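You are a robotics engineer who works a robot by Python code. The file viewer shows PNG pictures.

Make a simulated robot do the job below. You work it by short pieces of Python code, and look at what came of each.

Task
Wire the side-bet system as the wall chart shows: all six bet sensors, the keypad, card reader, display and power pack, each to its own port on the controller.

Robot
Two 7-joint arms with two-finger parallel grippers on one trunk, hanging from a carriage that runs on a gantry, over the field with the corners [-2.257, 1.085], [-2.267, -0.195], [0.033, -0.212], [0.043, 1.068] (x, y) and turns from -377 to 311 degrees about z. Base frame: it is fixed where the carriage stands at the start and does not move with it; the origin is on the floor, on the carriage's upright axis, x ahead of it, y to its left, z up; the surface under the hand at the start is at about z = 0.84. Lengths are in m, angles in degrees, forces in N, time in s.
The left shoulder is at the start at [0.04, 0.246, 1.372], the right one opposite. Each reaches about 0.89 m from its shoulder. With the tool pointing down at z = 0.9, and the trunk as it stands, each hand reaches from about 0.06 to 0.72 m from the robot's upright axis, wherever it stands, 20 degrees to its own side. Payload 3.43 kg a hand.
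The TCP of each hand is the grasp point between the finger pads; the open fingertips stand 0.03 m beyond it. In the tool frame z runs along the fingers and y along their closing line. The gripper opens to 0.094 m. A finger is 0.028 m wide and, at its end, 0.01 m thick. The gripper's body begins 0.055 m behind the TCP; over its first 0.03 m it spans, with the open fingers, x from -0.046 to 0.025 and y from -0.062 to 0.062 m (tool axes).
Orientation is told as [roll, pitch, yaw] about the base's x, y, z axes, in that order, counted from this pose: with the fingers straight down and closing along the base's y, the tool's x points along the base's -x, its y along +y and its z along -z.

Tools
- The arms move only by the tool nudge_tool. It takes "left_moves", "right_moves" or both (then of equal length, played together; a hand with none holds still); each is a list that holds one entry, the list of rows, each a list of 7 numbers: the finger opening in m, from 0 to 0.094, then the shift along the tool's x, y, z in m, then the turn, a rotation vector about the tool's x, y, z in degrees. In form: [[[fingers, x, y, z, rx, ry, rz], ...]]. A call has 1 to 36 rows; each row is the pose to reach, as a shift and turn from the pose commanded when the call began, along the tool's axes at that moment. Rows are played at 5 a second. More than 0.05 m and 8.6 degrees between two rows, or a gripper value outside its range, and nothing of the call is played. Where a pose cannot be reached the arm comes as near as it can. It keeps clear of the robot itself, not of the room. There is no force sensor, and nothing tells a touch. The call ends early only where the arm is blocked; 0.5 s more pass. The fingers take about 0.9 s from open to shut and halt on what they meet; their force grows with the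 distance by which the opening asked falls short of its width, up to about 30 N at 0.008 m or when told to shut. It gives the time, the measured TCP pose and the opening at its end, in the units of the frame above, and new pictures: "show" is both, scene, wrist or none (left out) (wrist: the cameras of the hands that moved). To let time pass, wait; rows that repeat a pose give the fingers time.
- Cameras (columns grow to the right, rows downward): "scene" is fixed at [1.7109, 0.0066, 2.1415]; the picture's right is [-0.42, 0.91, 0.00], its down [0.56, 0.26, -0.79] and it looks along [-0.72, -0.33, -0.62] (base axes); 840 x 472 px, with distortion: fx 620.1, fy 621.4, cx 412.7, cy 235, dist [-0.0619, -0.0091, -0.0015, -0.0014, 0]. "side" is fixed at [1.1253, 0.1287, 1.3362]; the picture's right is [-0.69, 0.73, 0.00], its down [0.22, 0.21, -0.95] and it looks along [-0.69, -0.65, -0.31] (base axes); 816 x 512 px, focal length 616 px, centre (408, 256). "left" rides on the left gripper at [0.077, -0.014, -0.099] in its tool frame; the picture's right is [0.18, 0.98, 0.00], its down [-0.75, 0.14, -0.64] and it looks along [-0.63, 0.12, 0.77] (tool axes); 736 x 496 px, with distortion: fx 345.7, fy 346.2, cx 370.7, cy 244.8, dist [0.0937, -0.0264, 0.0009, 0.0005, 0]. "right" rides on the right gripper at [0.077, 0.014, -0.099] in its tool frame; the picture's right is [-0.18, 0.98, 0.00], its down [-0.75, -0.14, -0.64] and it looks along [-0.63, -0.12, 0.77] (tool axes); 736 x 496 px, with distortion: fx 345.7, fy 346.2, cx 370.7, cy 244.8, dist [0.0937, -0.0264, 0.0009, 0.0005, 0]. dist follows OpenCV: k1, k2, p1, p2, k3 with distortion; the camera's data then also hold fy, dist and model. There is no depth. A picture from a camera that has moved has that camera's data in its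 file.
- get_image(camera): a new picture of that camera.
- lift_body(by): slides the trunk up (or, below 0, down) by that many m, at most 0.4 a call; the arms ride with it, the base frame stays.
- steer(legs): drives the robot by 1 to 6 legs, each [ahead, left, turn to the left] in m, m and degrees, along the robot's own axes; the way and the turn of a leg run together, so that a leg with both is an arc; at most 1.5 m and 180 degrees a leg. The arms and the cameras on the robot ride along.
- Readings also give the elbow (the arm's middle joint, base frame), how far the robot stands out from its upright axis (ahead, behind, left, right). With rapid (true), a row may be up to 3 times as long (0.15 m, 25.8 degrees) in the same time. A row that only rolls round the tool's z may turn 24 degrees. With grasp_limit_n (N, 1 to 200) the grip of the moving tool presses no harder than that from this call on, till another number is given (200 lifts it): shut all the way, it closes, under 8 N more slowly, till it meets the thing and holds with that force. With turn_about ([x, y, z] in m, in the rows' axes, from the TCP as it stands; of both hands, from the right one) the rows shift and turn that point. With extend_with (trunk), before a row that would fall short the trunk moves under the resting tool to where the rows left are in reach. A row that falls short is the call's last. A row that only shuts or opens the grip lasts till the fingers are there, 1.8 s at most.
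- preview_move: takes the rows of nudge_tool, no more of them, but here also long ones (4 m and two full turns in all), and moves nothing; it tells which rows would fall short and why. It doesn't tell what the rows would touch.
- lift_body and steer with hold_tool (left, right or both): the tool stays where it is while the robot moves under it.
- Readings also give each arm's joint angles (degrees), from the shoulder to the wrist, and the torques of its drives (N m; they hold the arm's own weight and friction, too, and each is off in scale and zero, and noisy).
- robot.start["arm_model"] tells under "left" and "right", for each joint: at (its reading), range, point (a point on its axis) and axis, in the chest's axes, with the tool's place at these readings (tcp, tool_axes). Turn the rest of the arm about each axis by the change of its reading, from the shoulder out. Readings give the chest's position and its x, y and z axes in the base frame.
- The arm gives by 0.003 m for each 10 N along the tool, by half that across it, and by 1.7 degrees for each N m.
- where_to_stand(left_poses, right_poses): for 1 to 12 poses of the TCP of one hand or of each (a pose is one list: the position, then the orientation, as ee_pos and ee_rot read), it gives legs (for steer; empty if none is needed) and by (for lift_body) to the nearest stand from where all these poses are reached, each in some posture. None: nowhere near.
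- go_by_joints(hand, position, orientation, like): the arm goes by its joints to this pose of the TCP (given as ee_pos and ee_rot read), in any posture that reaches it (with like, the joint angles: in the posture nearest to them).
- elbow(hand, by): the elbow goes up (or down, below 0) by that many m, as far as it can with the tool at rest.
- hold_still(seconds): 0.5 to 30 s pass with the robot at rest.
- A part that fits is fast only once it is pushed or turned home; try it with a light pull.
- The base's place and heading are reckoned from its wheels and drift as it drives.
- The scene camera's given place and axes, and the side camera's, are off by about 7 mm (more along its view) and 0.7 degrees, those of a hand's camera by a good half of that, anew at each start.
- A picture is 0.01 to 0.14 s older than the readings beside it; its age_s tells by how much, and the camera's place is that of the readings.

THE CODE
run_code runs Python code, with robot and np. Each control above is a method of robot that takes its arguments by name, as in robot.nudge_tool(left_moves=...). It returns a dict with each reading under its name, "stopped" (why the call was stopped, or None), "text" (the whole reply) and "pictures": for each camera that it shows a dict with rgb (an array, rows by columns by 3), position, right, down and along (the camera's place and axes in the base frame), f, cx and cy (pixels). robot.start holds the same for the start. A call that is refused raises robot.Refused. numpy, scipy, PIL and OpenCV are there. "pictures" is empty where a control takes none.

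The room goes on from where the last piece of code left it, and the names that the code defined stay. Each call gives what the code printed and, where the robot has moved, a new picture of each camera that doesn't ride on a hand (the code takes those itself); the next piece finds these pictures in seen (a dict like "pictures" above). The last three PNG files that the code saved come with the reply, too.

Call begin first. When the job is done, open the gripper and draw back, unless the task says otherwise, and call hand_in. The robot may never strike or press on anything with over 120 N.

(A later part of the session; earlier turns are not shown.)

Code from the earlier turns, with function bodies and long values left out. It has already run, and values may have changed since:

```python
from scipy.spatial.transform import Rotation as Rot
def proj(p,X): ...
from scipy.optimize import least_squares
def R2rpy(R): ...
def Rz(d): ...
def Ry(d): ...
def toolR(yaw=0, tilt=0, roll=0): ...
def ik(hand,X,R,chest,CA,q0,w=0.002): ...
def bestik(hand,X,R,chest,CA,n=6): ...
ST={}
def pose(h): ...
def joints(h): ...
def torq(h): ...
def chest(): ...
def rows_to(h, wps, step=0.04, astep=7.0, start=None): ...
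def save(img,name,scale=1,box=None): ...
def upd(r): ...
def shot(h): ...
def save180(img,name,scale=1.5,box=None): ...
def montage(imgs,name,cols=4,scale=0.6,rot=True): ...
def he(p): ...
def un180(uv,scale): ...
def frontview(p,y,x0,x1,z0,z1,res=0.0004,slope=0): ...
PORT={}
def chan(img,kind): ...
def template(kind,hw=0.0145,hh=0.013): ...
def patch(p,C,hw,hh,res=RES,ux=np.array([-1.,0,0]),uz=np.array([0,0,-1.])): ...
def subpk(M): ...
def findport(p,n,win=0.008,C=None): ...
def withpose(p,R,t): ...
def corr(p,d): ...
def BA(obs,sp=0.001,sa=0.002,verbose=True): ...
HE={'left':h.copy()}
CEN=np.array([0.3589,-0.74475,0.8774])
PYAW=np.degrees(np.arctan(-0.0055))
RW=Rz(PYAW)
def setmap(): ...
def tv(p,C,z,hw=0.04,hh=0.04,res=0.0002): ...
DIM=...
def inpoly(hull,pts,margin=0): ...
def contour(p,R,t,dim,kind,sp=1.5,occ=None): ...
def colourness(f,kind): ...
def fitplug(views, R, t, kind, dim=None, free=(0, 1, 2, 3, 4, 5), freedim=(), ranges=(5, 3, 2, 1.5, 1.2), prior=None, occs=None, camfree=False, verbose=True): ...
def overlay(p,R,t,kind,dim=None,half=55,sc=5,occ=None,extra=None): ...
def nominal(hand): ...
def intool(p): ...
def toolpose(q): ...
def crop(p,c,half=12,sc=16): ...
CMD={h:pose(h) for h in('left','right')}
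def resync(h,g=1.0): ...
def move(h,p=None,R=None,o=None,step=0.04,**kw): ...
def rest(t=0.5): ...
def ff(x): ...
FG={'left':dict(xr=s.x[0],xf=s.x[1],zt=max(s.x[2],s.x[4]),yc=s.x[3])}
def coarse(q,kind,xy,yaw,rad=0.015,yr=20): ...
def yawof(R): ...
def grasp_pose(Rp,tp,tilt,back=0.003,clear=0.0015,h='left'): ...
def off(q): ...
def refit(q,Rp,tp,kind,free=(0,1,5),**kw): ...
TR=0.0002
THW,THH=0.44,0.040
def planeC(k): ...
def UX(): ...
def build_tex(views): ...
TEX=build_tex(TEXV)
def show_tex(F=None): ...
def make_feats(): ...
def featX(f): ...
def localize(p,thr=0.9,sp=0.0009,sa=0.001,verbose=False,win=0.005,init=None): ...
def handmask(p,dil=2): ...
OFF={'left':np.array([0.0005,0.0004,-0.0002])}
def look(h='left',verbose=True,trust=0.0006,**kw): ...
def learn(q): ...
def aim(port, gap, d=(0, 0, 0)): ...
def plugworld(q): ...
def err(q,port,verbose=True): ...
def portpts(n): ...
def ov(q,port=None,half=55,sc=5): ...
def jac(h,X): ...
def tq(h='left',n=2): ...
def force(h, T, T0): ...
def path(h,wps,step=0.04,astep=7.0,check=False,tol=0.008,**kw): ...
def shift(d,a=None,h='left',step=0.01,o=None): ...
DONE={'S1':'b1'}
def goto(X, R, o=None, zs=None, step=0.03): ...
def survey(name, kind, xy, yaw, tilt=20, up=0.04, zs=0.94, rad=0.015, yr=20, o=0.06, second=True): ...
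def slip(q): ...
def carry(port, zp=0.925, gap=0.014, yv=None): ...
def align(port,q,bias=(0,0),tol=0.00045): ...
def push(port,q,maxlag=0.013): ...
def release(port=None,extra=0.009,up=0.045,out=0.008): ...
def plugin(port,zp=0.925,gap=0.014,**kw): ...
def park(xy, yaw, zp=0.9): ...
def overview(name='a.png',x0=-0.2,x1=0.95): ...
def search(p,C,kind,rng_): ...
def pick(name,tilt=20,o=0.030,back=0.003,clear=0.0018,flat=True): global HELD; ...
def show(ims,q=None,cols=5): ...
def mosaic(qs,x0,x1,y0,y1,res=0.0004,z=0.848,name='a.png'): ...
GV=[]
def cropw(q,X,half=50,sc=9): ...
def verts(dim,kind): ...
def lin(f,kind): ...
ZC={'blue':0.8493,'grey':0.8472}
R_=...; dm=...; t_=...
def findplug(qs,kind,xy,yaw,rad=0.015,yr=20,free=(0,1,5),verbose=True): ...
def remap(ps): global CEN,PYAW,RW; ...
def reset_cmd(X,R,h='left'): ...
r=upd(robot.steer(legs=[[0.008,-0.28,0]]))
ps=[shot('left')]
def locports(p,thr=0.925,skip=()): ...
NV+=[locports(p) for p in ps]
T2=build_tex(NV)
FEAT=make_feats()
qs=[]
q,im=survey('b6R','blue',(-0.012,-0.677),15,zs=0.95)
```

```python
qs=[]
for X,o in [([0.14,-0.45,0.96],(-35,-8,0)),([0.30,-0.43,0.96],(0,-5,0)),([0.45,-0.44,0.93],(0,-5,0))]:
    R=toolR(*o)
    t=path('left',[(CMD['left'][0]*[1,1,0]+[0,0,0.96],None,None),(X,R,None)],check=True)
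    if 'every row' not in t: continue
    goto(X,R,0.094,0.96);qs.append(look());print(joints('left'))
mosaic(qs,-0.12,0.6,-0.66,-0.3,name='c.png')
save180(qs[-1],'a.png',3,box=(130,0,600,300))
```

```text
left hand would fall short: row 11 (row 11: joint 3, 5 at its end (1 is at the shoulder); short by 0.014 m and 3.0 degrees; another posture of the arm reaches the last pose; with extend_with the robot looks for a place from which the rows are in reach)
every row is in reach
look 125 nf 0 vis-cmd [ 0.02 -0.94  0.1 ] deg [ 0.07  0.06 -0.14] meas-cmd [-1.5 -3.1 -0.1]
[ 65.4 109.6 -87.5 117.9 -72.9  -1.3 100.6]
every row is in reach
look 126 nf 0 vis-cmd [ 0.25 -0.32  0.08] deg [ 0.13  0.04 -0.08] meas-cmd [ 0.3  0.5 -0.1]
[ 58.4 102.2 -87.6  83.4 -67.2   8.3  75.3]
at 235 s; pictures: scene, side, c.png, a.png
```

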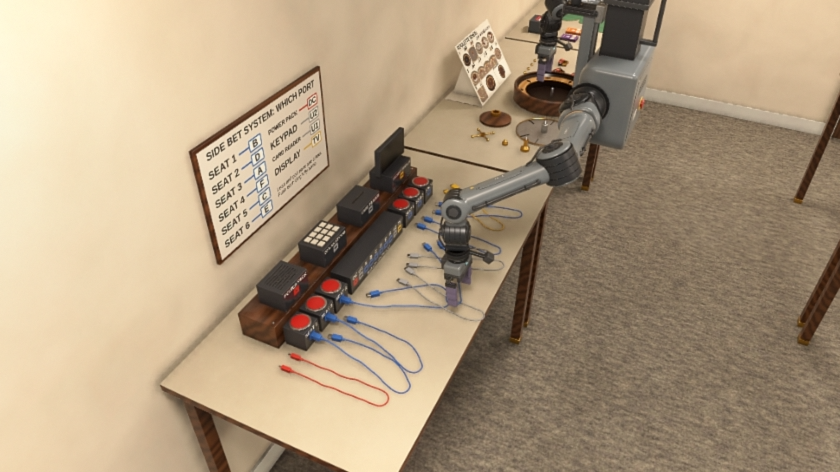

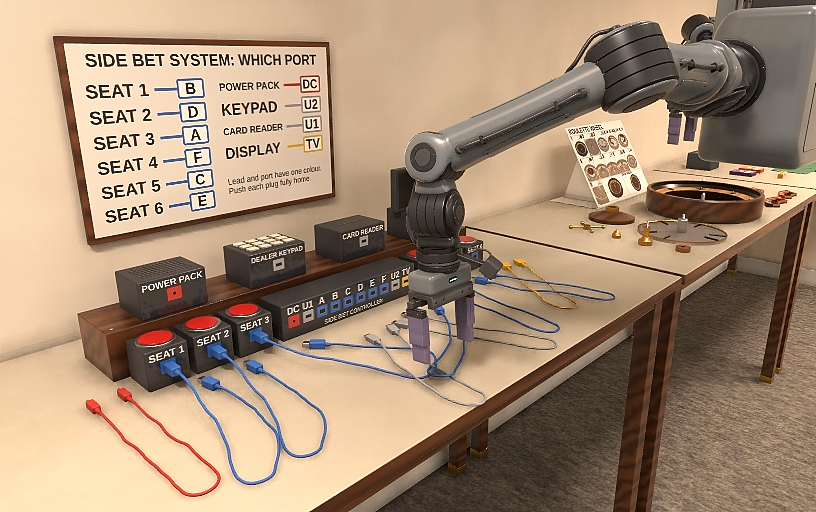

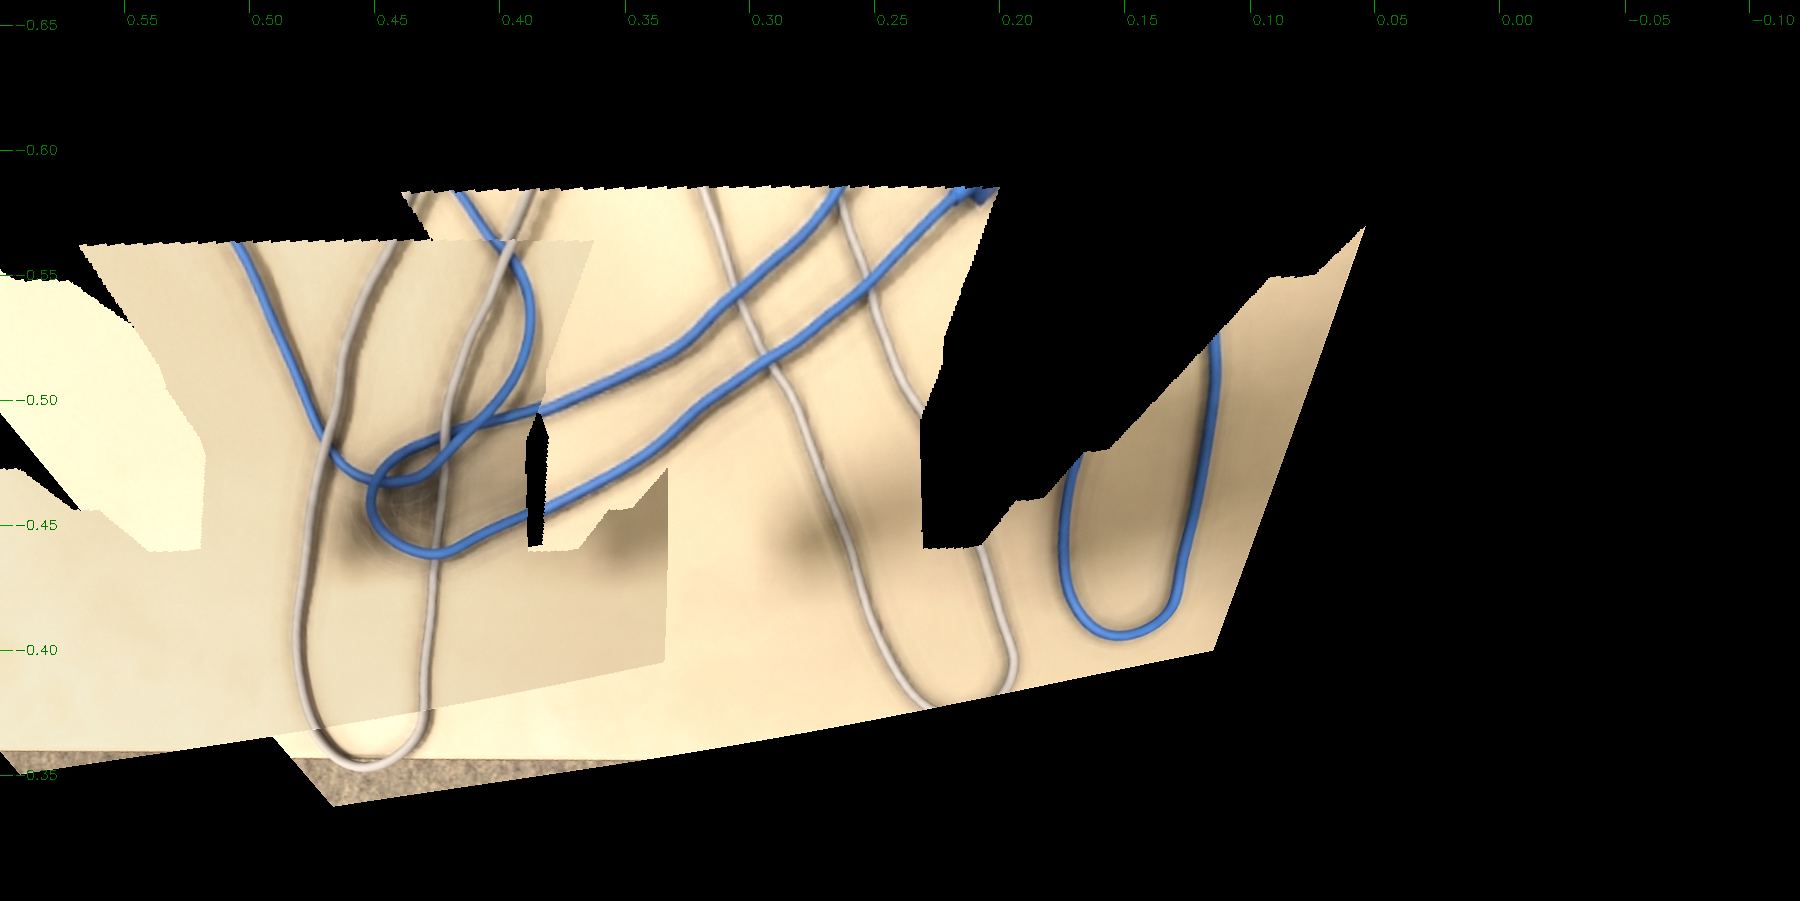

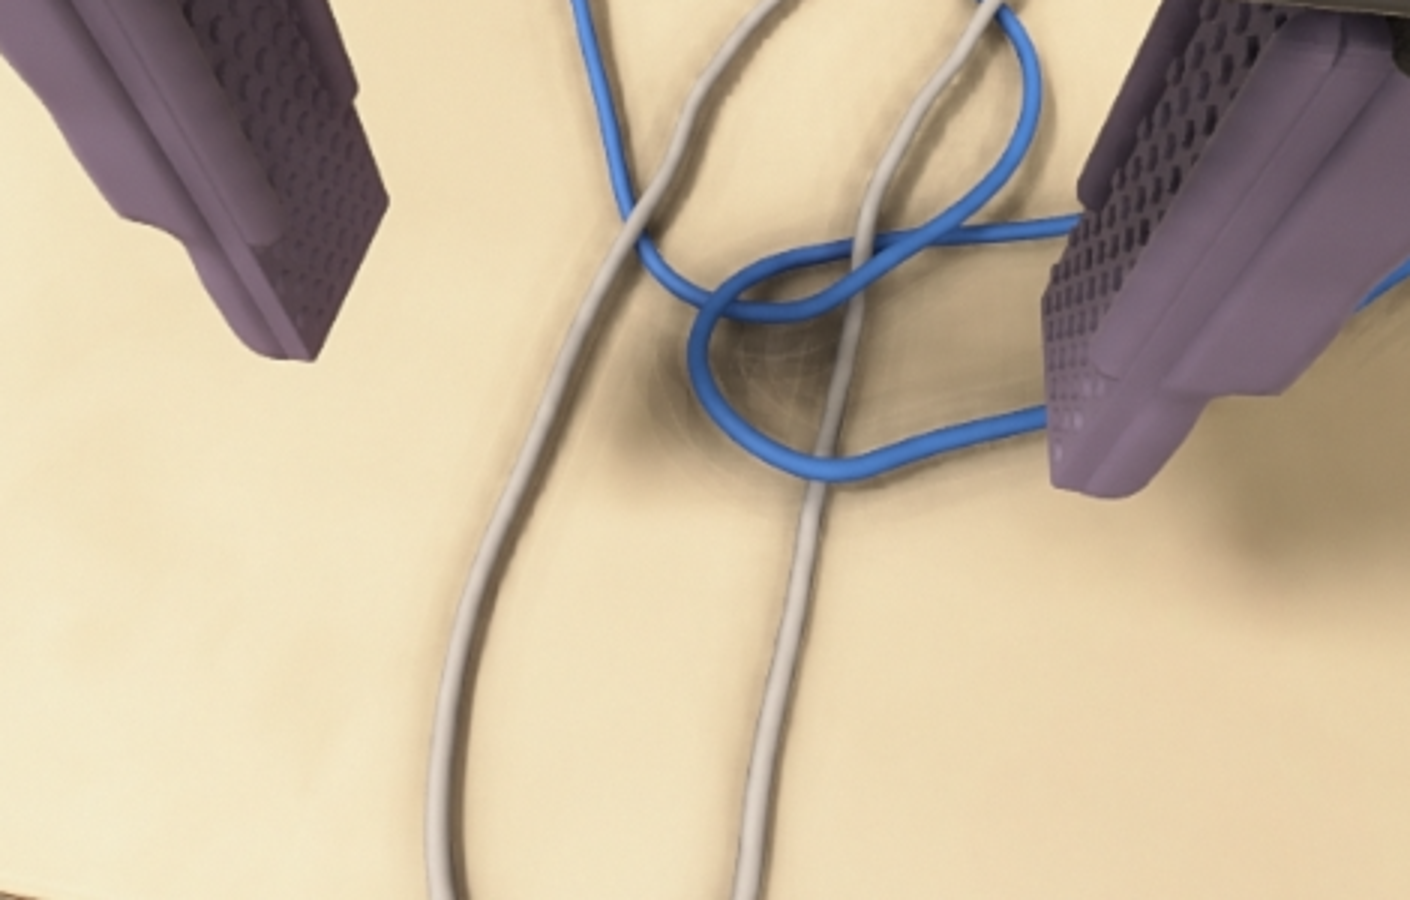

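```python
def rebase(dx,hold=([0.25,-0.62,1.02])):
    # drive along the table by dx with the hand high; then re-anchor the map
    x,y,hd=ST['robot x, y, heading'];d=Rz(-hd)[:2,:2]@np.array([dx,-0.206-y])
    r=upd(robot.steer(legs=[[float(d[0]),float(d[1]),0]]));print('base',r['robot x, y, heading']);resync('left');resync('right')
    X=np.round(pose('left')[0],3);reset_cmd(X,toolR(0,25));OFF['left']=np.zeros(3)
    ps=[shot('left')]
    for d in([0.03,-0.02,-0.02],[-0.03,-0.02,-0.02]):
        goto(X+d,toolR(0,25));ps.append(shot('left'))
    remap(ps);print(joints('left'))
goto([0.22,-0.63,1.0],toolR(0,25),0.094,0.98)
rebase(-0.10)
q,im=survey('b6R','blue',(-0.015,-0.682),18,zs=0.95);print(joints('left'))
X,R=grasp_pose(Rz(-20),np.array([-0.195,-0.668,0.85]),20)
path('left',[(X+[0,0,0.05],R,None),(X,R,None)],check=True)
ims=[im]+pick('b6R')
ims.append(park((-0.19,-0.655),-20))
q,im=survey('b6L','blue',(0.036,-0.67),15,zs=0.92)
show(ims+[im],q)
```

```text
base [-0.357, -0.2065, -92.4]
remap [63, 61, 55] dyaw 0.04 dCEN [ 0.6306  0.1659 -0.3408]
remap [63, 61, 55] dyaw 0.00 dCEN [-0.0002  0.006  -0.3461]
[ 58.8  90.4 -72.5 117.9 -55.1 -17.6 114.6]
look 130 nf 17 vis-cmd [-1.59 -0.18 -0.93] deg [0.09 0.22 0.17] meas-cmd [-1.7  0.1 -2.7]
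blue t [ -10.0852 -694.9319  849.3   ] pitch,roll,yaw [ 0.   0.  18.4] inl 0.82 n 158 
blue t [ -10.0715 -694.8379  849.4023] pitch,roll,yaw [-0.09 -1.18 18.47] inl 0.85 n 158 
[ 56.4  65.8 -73.2 113.1 -71.6 -35.2 150.1]
every row is in reach
look 131 nf 3 vis-cmd [-1.35 -1.27 -1.42] deg [ 0.05  0.16 -0.17] meas-cmd [-1.8 -2.  -2.6]
blue t [ -11.489 -694.66   849.3  ] pitch,roll,yaw [ 0.    0.   18.41] inl 0.85 n 160 
look 132 nf 0 vis-cmd [-1.05 -1.09 -1.51] deg [ 0.03  0.2  -0.25] meas-cmd [ 0.8 -0.  -0.4]
blue t [ -12.0665 -696.2234  849.4186] pitch,roll,yaw [ 0.02  0.06 18.1 ] inl 0.77 n 153 
blue t [ -11.1895 -695.9892  849.4239] pitch,roll,yaw [ 0.02  0.18 17.58] inl 0.93 n 46 
  open 0.0147 held t [-14.9   -1.01  31.51] before [-14.85  -0.92  31.5 ]
look 134 nf 3 vis-cmd [-1.38 -1.73 -0.84] deg [ 0.21  0.11 -0.07] meas-cmd [-1.  -1.3 -0.7]
look 135 nf 2 vis-cmd [-0.6  -1.39 -0.77] deg [ 0.16  0.07 -0.1 ] meas-cmd [ 0.8 -1.7 -0.4]
look 137 nf 19 vis-cmd [ 1.05 -1.18 -0.66] deg [0.04 0.2  0.13] meas-cmd [ 0.5 -2.8 -1.5]
blue t [  39.1392 -685.1008  849.3   ] pitch,roll,yaw [ 0.    0.   13.39] inl 0.90 n 157 
blue t [  39.1509 -685.0924  849.3057] pitch,roll,yaw [-0.24 -0.87 13.39] inl 0.93 n 157
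at 262 s; pictures: scene, side, b.png, a.png
```

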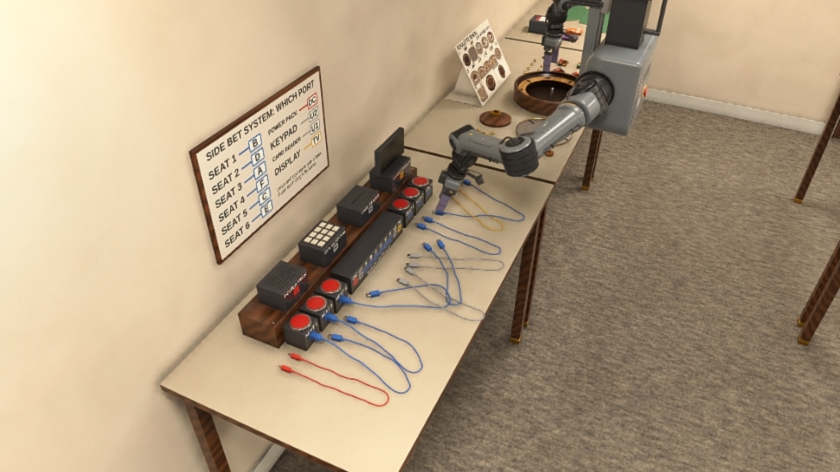

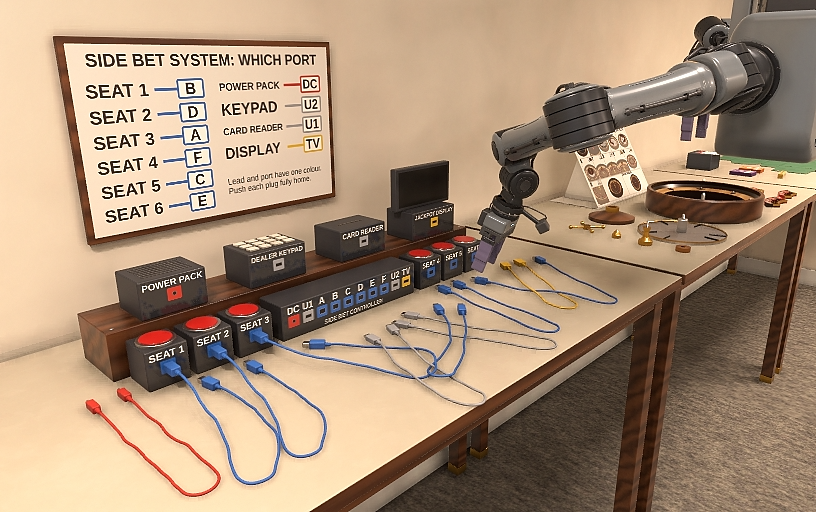

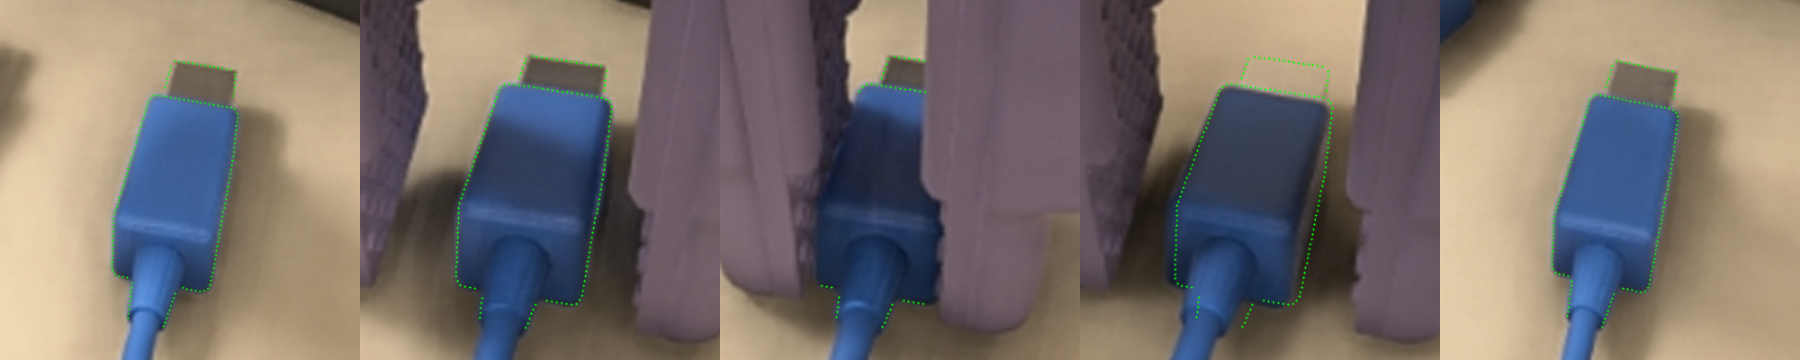

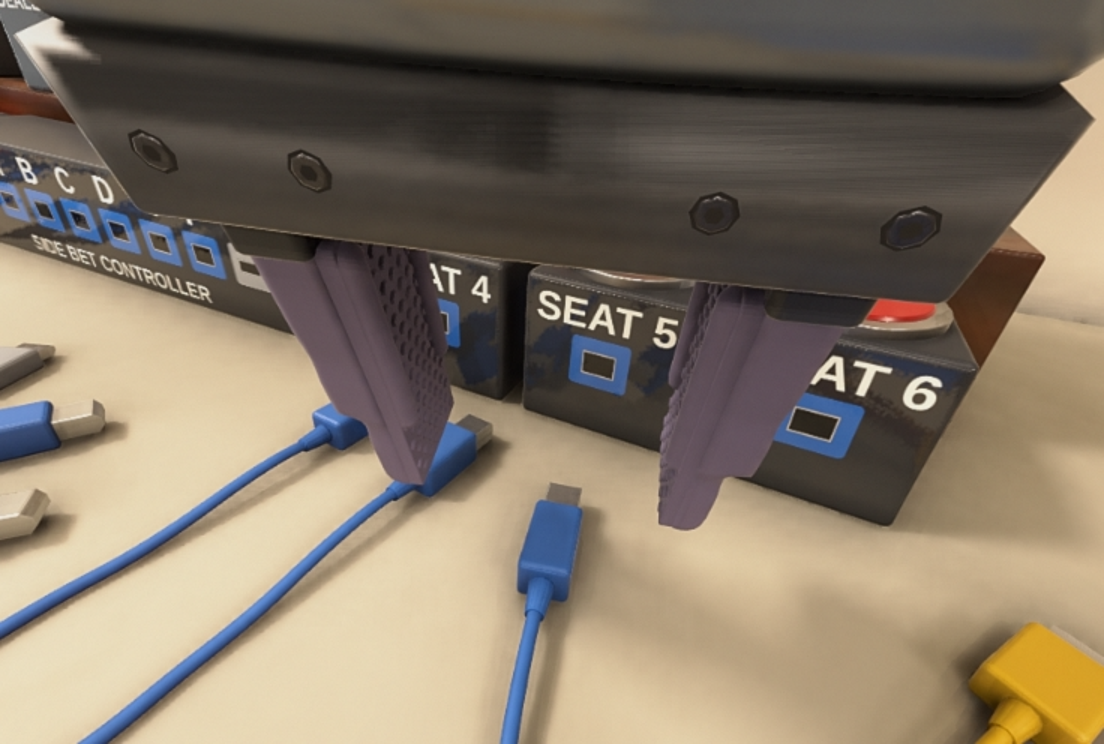

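```python
ims=pick('b6L')
ims.append(park((0.007,-0.685),8,zp=0.862))
q,im=survey('b5R','blue',(0.092,-0.693),-5,zs=0.91)
show(ims+[im],q)
```

```text
look 138 nf 12 vis-cmd [ 0.31 -0.61 -0.73] deg [-0.01  0.18  0.25] meas-cmd [-0.3 -0.8 -0.3]
blue t [  38.9774 -685.1773  849.3   ] pitch,roll,yaw [ 0.    0.   13.19] inl 0.83 n 157 
look 139 nf 10 vis-cmd [ 1.18 -0.43 -0.24] deg [ 0.01  0.16 -0.02] meas-cmd [ 1.4 -0.3 -0.4]
blue t [  38.692  -685.2975  849.3232] pitch,roll,yaw [ 0.04  0.07 12.89] inl 0.87 n 154 
blue t [  39.5369 -685.0863  849.4143] pitch,roll,yaw [ 0.01  0.16 12.67] inl 0.94 n 51 
  open 0.0153 held t [-13.29  -1.    31.65] before [-13.32  -0.92  31.67]
look 141 nf 14 vis-cmd [0.53 1.58 0.73] deg [-0.03  0.21  0.28] meas-cmd [-0.5  2.2  0.2]
look 142 nf 5 vis-cmd [-0.35  0.82  0.3 ] deg [-0.13  0.19  0.3 ] meas-cmd [-1.5  0.8  0.3]
look 144 nf 26 vis-cmd [1.52 0.22 1.08] deg [ 0.11  0.14 -0.02] meas-cmd [ 1.7 -0.2  1.3]
blue t [  90.3446 -704.6574  849.3   ] pitch,roll,yaw [ 0.    0.   -6.66] inl 0.85 n 163 
blue t [  90.3812 -704.6857  849.2932] pitch,roll,yaw [-0.16 -0.85 -6.62] inl 0.88 n 164
at 274 s; pictures: scene, side, b.png, a.png
```

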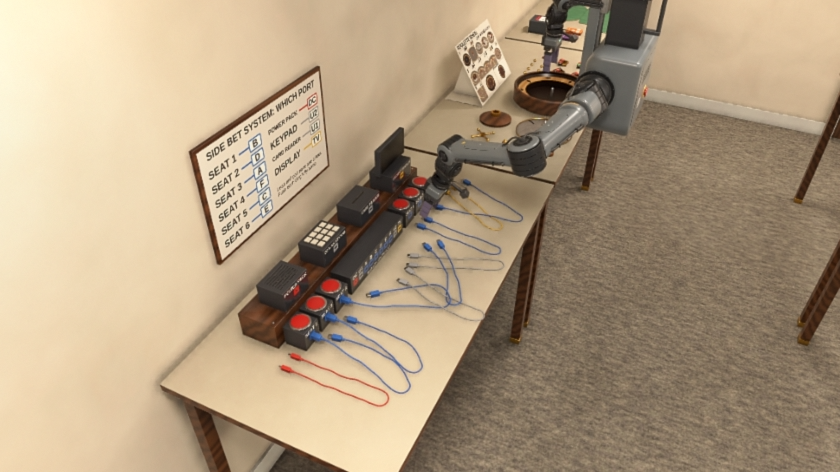

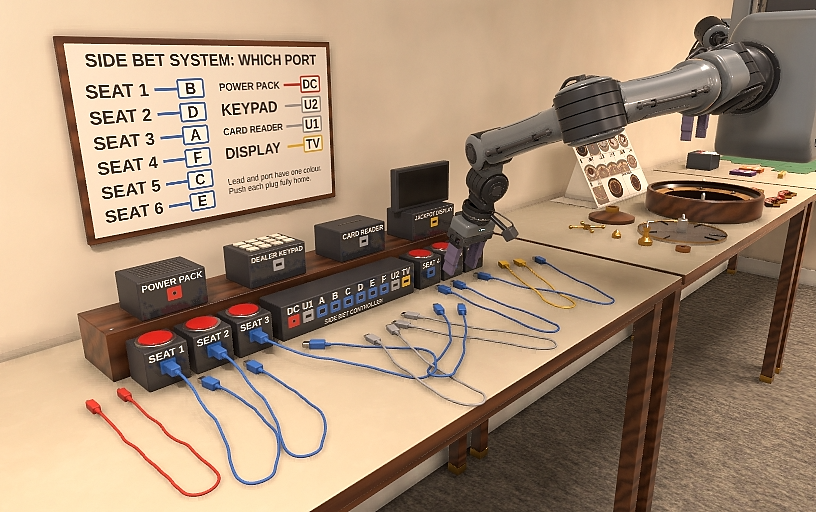

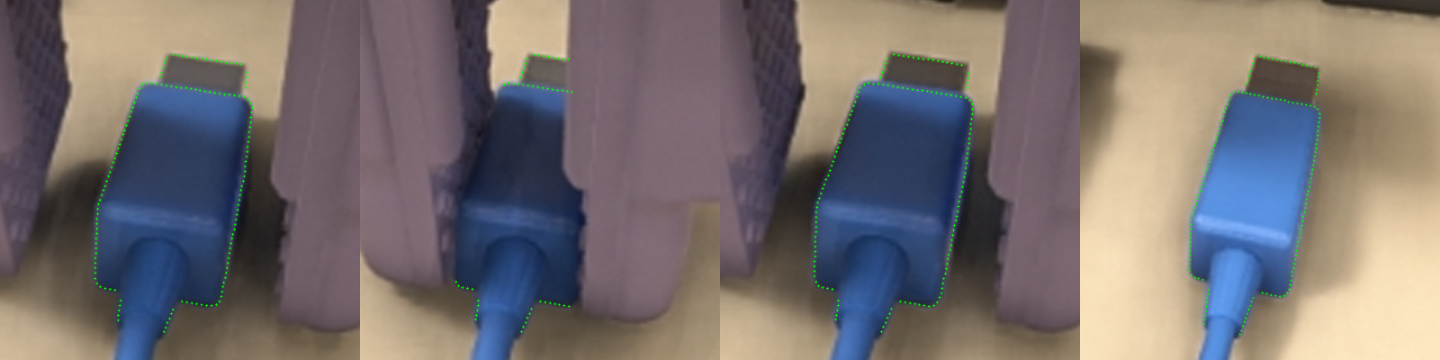

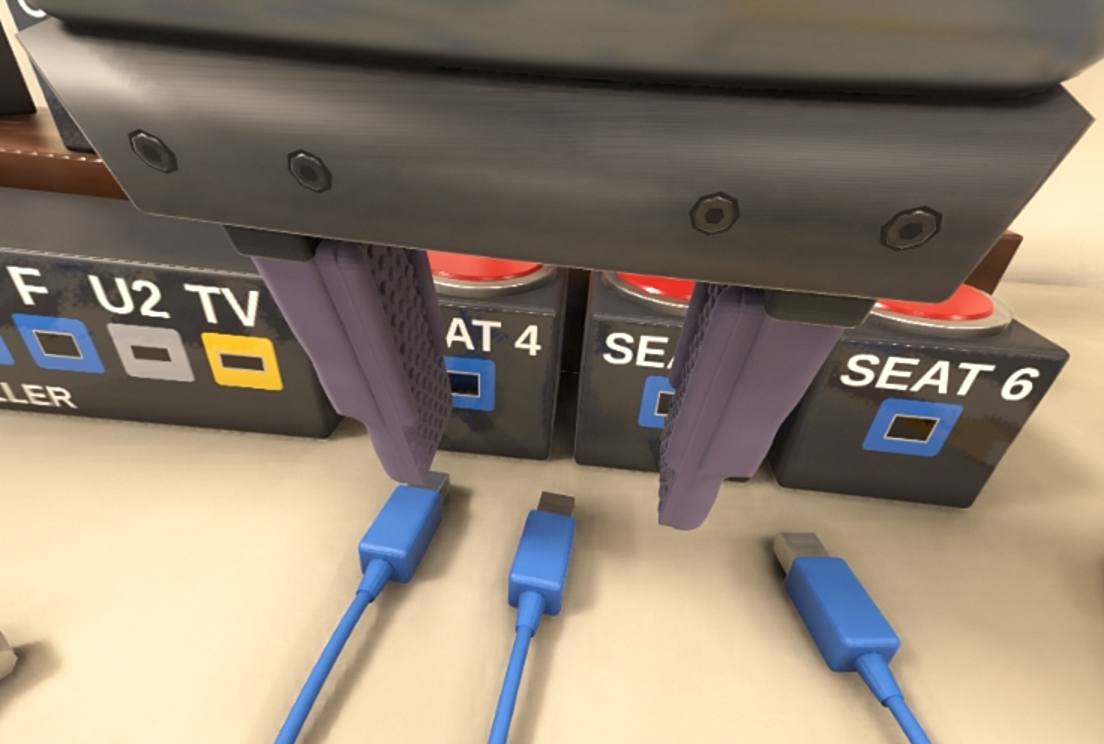

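```python
ims=pick('b5R')
home,i2=plugin('S5',zp=0.882)
if home:
    q,im=survey('b5L','blue',(0.138,-0.698),-6,zs=0.94);show(ims+i2+[im],q,7)
else: show(ims+i2)
```

```text
look 145 nf 15 vis-cmd [0.35 1.4  0.11] deg [0.12 0.17 0.05] meas-cmd [-0.2  1.8 -0.2]
blue t [  90.4629 -704.7238  849.3   ] pitch,roll,yaw [ 0.    0.   -6.84] inl 0.87 n 156 
look 146 nf 8 vis-cmd [0.44 0.84 0.04] deg [0.14 0.12 0.33] meas-cmd [0.9 2.5 0.1]
blue t [  90.0915 -704.5277  849.5095] pitch,roll,yaw [ 0.18  0.2  -7.02] inl 0.87 n 156 
blue t [  90.0494 -704.3835  849.6508] pitch,roll,yaw [-0.    0.07 -6.91] inl 1.00 n 50 
  open 0.0149 held t [-12.66  -0.87  30.59] before [-12.92  -0.92  30.71]
look 148 nf 22 vis-cmd [1.1  0.53 0.83] deg [-0.09  0.14  0.13] meas-cmd [ 2.2  1.  -0. ]
  slip [ 0.01 -0.34  0.85]
look 149 nf 20 vis-cmd [ 0.98  0.21 -0.09] deg [-0.03  0.15  0.15] meas-cmd [ 1.   0.3 -0.3]
  tip-port mm (side,out,up) [-0.1  13.66 -0.9 ] deg [-0.03  0.15  0.15]
look 150 nf 22 vis-cmd [-0.25 -0.47 -1.04] deg [-0.12  0.13  0.15] meas-cmd [-0.5 -0.5 -1.1]
  tip-port mm (side,out,up) [-1.22  4.78 -0.9 ] deg [-0.12  0.13  0.15]
look 151 nf 23 vis-cmd [ 0.22 -0.78 -0.95] deg [-0.06  0.13  0.15] meas-cmd [-0.9 -0.4 -0.5]
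  tip-port mm (side,out,up) [0.48 1.22 0.05] deg [-0.06  0.13  0.15]
look 152 nf 22 vis-cmd [ 0.42 -0.31 -0.03] deg [-0.07  0.14  0.16] meas-cmd [ 1.  -0.1  0.9]
  tip-port mm (side,out,up) [0.67 7.96 0.98] deg [-0.07  0.14  0.16]
look 153 nf 23 vis-cmd [-0.78  0.77 -0.44] deg [-0.04  0.14  0.13] meas-cmd [-1.9  1.5 -0. ]
  tip-port mm (side,out,up) [-1.21  2.59 -0.43] deg [-0.04  0.14  0.13]
look 154 nf 22 vis-cmd [-0.22 -0.54 -0.57] deg [-0.09  0.14  0.16] meas-cmd [-1.3 -0.7 -0.7]
  tip-port mm (side,out,up) [-0.63  6.17 -0.53] deg [-0.09  0.14  0.16]
look 155 nf 23 vis-cmd [-0.18  0.02 -0.09] deg [-0.11  0.14  0.14] meas-cmd [-0.   0.5 -0.3]
  tip-port mm (side,out,up) [0.03 2.05 0.49] deg [-0.11  0.14  0.14]
look 156 nf 22 vis-cmd [ 0.46  0.44 -0.2 ] deg [-0.09  0.14  0.16] meas-cmd [ 0.6  1.4 -0.3]
  tip-port mm (side,out,up) [0.68 7.93 0.37] deg [-0.09  0.14  0.16]
look 157 nf 23 vis-cmd [ 0.89  0.01 -0.78] deg [-0.05  0.13  0.15] meas-cmd [ 0.  -0.2 -1.5]
  tip-port mm (side,out,up) [ 0.43  1.09 -0.6 ] deg [-0.05  0.13  0.15]
look 158 nf 22 vis-cmd [1.1  0.46 0.09] deg [-0.11  0.13  0.17] meas-cmd [ 0.4  1.1 -0.2]
  tip-port mm (side,out,up) [0.65 7.92 0.31] deg [-0.11  0.13  0.17]
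look 159 nf 23 vis-cmd [1.04 1.07 0.4 ] deg [-0.12  0.13  0.15] meas-cmd [1.6 1.3 1. ]
  tip-port mm (side,out,up) [-0.07  2.12  0.3 ] deg [-0.12  0.13  0.15]
  push nf 23 tip [ 0.08 -1.57  0.21] deg [0.1 0.2 0.1] lag 1.3 F [ 0.7 -2.2 -0.1] slip [ 0.04 -0.32  0.85]
  push nf 22 tip [-0.01 -5.09  0.24] deg [0.1 0.1 0.2] lag 1.8 F [ 0.2 -3.   0.1] slip [ 0.18 -0.37  0.83]
  push nf 22 tip [-0.01 -6.75  0.19] deg [0.2 0.1 0.1] lag 4.1 F [ 0.3 -7.2 -3.9] slip [ 0.19 -0.33  0.83]
  push nf 21 tip [  0.01 -11.05   0.2 ] deg [0.2 0.1 0.1] lag 3.8 F [ 0.4 -6.7 -4.2] slip [ 0.19 -0.36  0.83]
  push nf 21 tip [  0.   -11.15   0.11] deg [ 0.6  0.2 -0.2] lag 7.5 F [  3.5 -12.8  -6.1] slip [ 0.13 -0.28  0.85]
look 165 nf 21 vis-cmd [1.22 1.83 0.42] deg [0.08 0.15 0.04] meas-cmd [1.7 1.1 0.9]
  tip-port mm (side,out,up) [  0.03 -11.13   0.21] deg [0.08 0.15 0.04]
  HOME S5
look 167 nf 30 vis-cmd [ 0.87  0.75 -0.82] deg [ 0.03 -0.03  0.16] meas-cmd [ 1.8  0.9 -0.1]
blue t [ 135.9753 -710.0809  849.3   ] pitch,roll,yaw [ 0.    0.   -7.07] inl 0.86 n 160 
blue t [ 136.0163 -710.5047  848.9118] pitch,roll,yaw [-0.42 -0.56 -7.07] inl 0.91 n 160
at 305 s; pictures: scene, side, a.png
```

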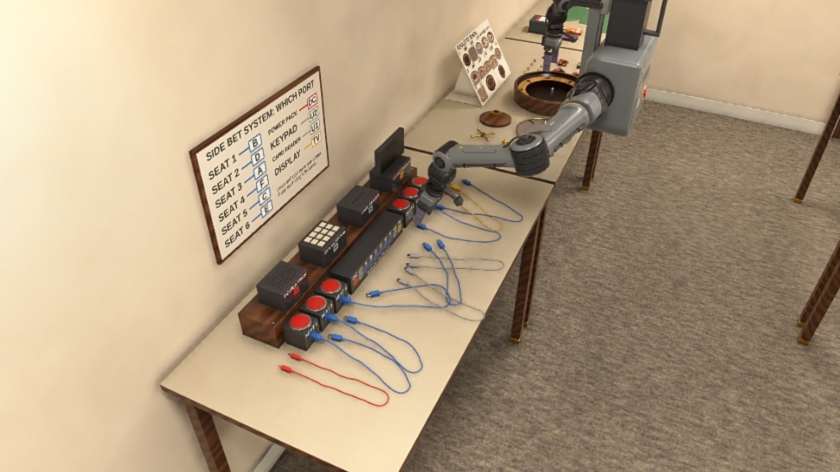

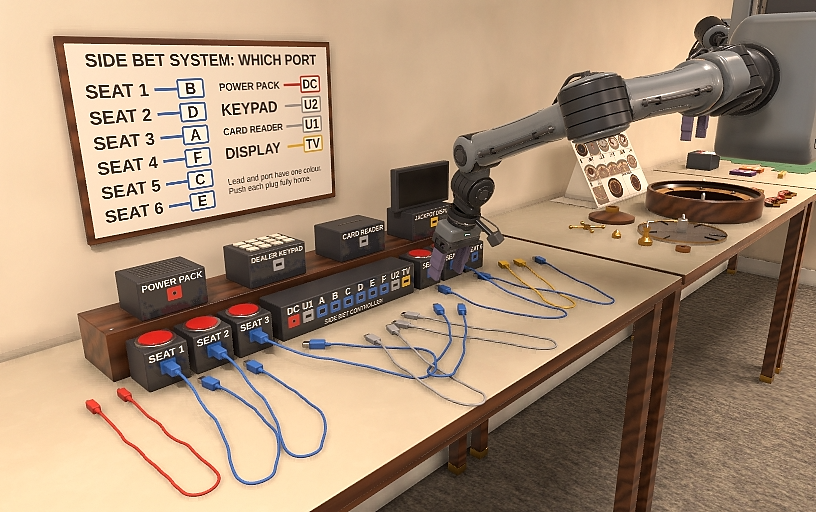

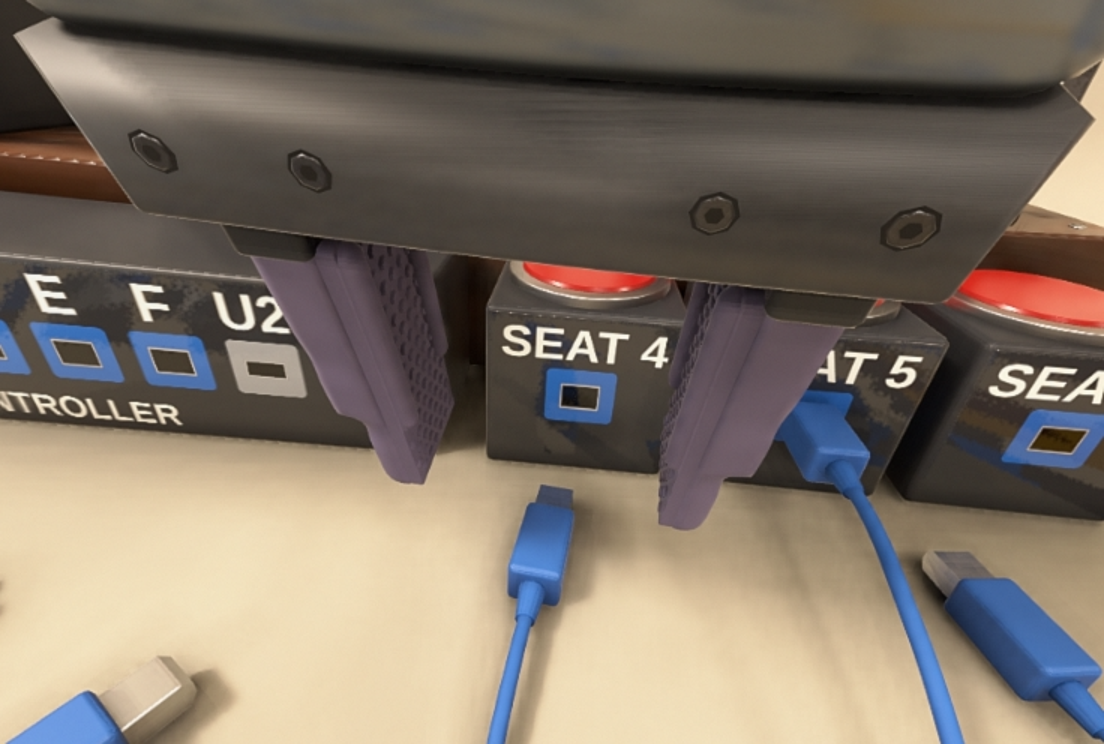

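```python
ims=pick('b5L')
ims.append(park((0.089,-0.688),-5,zp=0.862))
goto([0.12,-0.63,1.0],toolR(0,25),0.094,0.98)
rebase(0.26)
q,im=survey('g1L','grey',(0.418,-0.63),-5,tilt=15,zs=0.95);print(joints('left'))
show(ims+[im],q)
```

```text
look 168 nf 14 vis-cmd [ 1.03  0.11 -1.61] deg [-0.11 -0.    0.19] meas-cmd [ 1.5 -0.6 -1.4]
blue t [ 135.9097 -710.1795  849.3   ] pitch,roll,yaw [ 0.    0.   -7.27] inl 0.87 n 159 
look 169 nf 7 vis-cmd [ 0.44 -0.59 -0.99] deg [-0.02 -0.03 -0.12] meas-cmd [ 0.5 -0.4 -0.8]
blue t [ 135.8627 -710.3049  849.2093] pitch,roll,yaw [ 0.03 -0.04 -7.41] inl 0.80 n 157 
blue t [ 135.2975 -710.0264  849.2239] pitch,roll,yaw [ 0.48 -0.03 -7.47] inl 0.82 n 49 
  open 0.0147 held t [-12.35  -0.88  31.6 ] before [-12.58  -0.92  31.68]
look 171 nf 16 vis-cmd [-0.02 -0.63 -0.59] deg [ 0.09  0.34 -0.27] meas-cmd [-0.8 -1.5 -1.6]
look 172 nf 9 vis-cmd [ 0.84 -0.11 -0.04] deg [ 0.14  0.33 -0.24] meas-cmd [ 0.6 -0.4 -0.6]
base [-0.1015, -0.2023, -92.5]
remap [64, 61, 55] dyaw 0.01 dCEN [ 0.1446 -0.5166  0.0604]
remap [64, 61, 55] dyaw -0.00 dCEN [0.0007 0.0253 0.0333]
[ 56.9  92.  -70.9 119.3 -54.6 -17.4 114.5]
look 177 nf 23 vis-cmd [ 1.27  1.48 -0.18] deg [-0.12  0.13  0.19] meas-cmd [ 1.1  0.3 -0.3]
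grey t [ 416.2902 -643.2586  847.2   ] pitch,roll,yaw [ 0.    0.   -6.62] inl 0.68 n 151 
grey t [ 416.3003 -642.4917  848.2458] pitch,roll,yaw [ 1.56  0.05 -6.4 ] inl 0.75 n 150 
[ 50.9  90.9 -74.2 103.8 -52.2  -7.2  98. ]
at 327 s; pictures: scene, side, b.png, a.png
```

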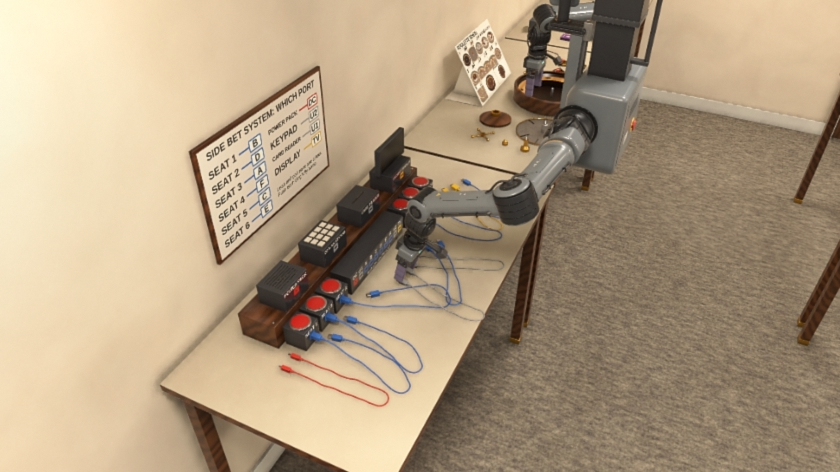

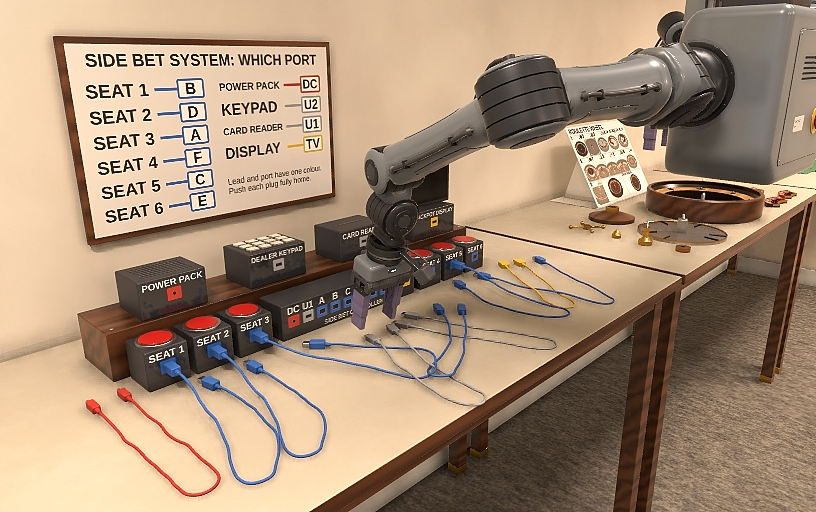

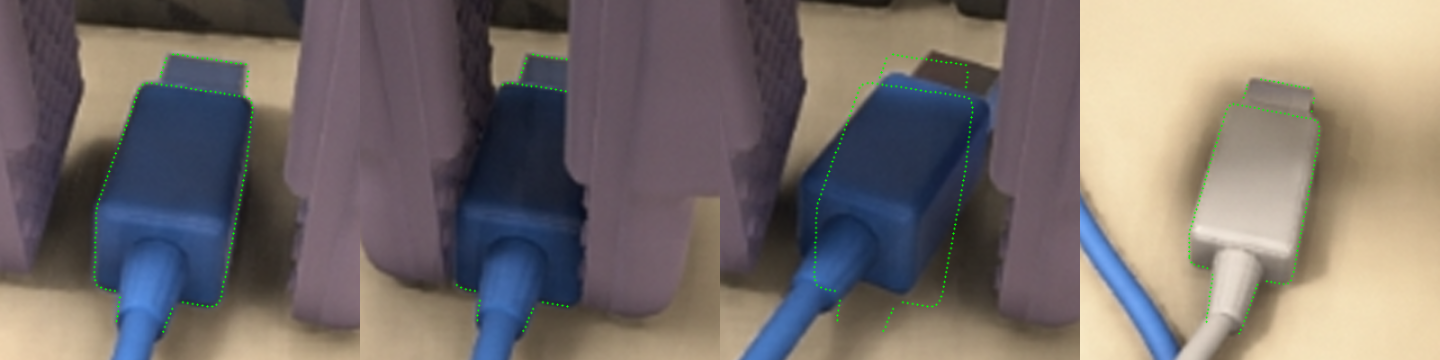

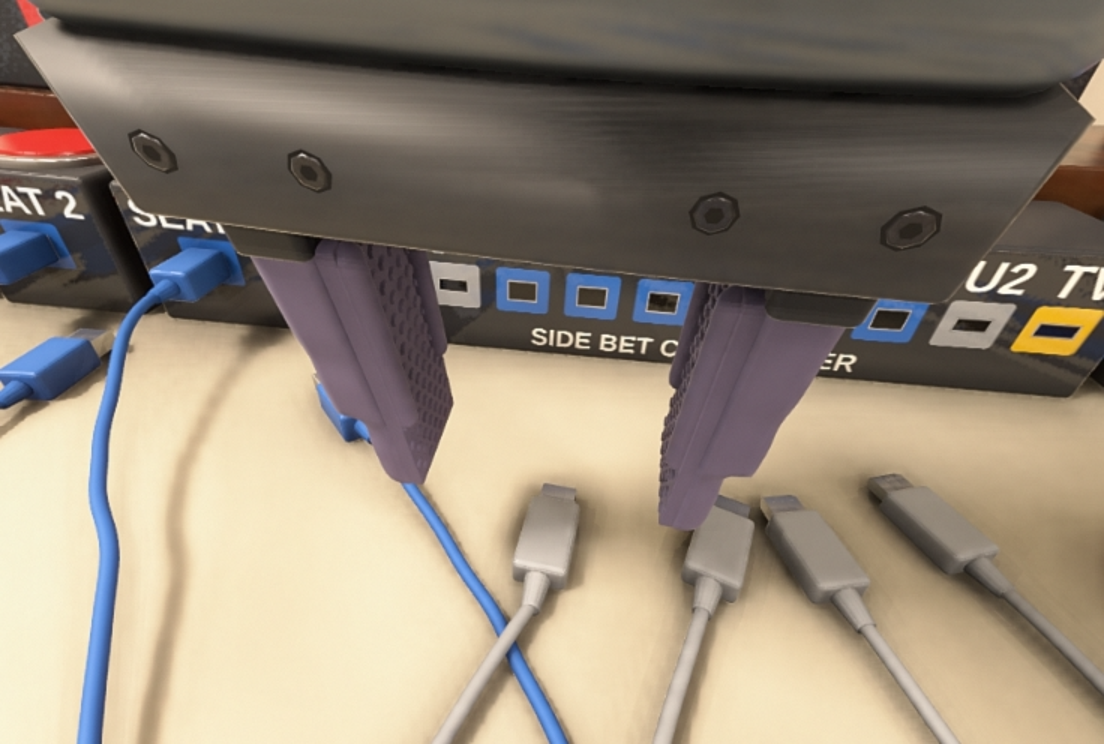

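```python
ims=pick('g1L',tilt=15,o=0.023,back=-0.005,clear=0.0015)
ims.append(park((0.548,-0.688),12,zp=0.875))
q,im=survey('b3R','blue',(0.505,-0.688),42,zs=0.91);print(joints('left'))
show(ims+[im],q)
```

```text
look 178 nf 7 vis-cmd [-0.27 -0.43  0.14] deg [-0.18  0.11  0.31] meas-cmd [-0.4 -0.5  1.3]
grey t [ 416.0225 -643.1313  847.2   ] pitch,roll,yaw [ 0.   0.  -7.1] inl 0.54 n 170 
look 179 nf 0 vis-cmd [-0.26 -0.39  0.5 ] deg [-0.17  0.05  0.18] meas-cmd [-2.3 -1.6  1.2]
grey t [ 416.8224 -641.0604  850.1782] pitch,roll,yaw [ 2.22 -0.13 -6.68] inl 0.67 n 162 
grey t [ 415.8944 -641.1501  849.6655] pitch,roll,yaw [ 2.66  0.02 -6.91] inl 0.66 n 80 
  open 0.016 held t [-4.9  -1.12 26.02] before [-4.84 -0.92 25.47]
look 181 nf 8 vis-cmd [0.71 0.44 0.19] deg [-0.03  0.04 -0.1 ] meas-cmd [-0.9  0.3  1.4]
look 182 nf 4 vis-cmd [0.21 0.61 2.57] deg [0.06 0.04 0.04] meas-cmd [-0.7 -0.8  2.9]
look 184 nf 11 vis-cmd [1.39 2.32 0.08] deg [-0.11  0.08 -0.01] meas-cmd [-0.4  0.2  0.7]
blue t [ 508.9809 -699.05    849.3   ] pitch,roll,yaw [ 0.   0.  53.7] inl 0.82 n 163 
blue t [ 508.7807 -698.8934  849.6036] pitch,roll,yaw [-0.34  1.29 53.69] inl 0.84 n 165 
[ 49.3  80.9 -65.5  86.8 -59.8 -19.7 135.3]
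at 341 s; pictures: scene, side, b.png, a.png
```

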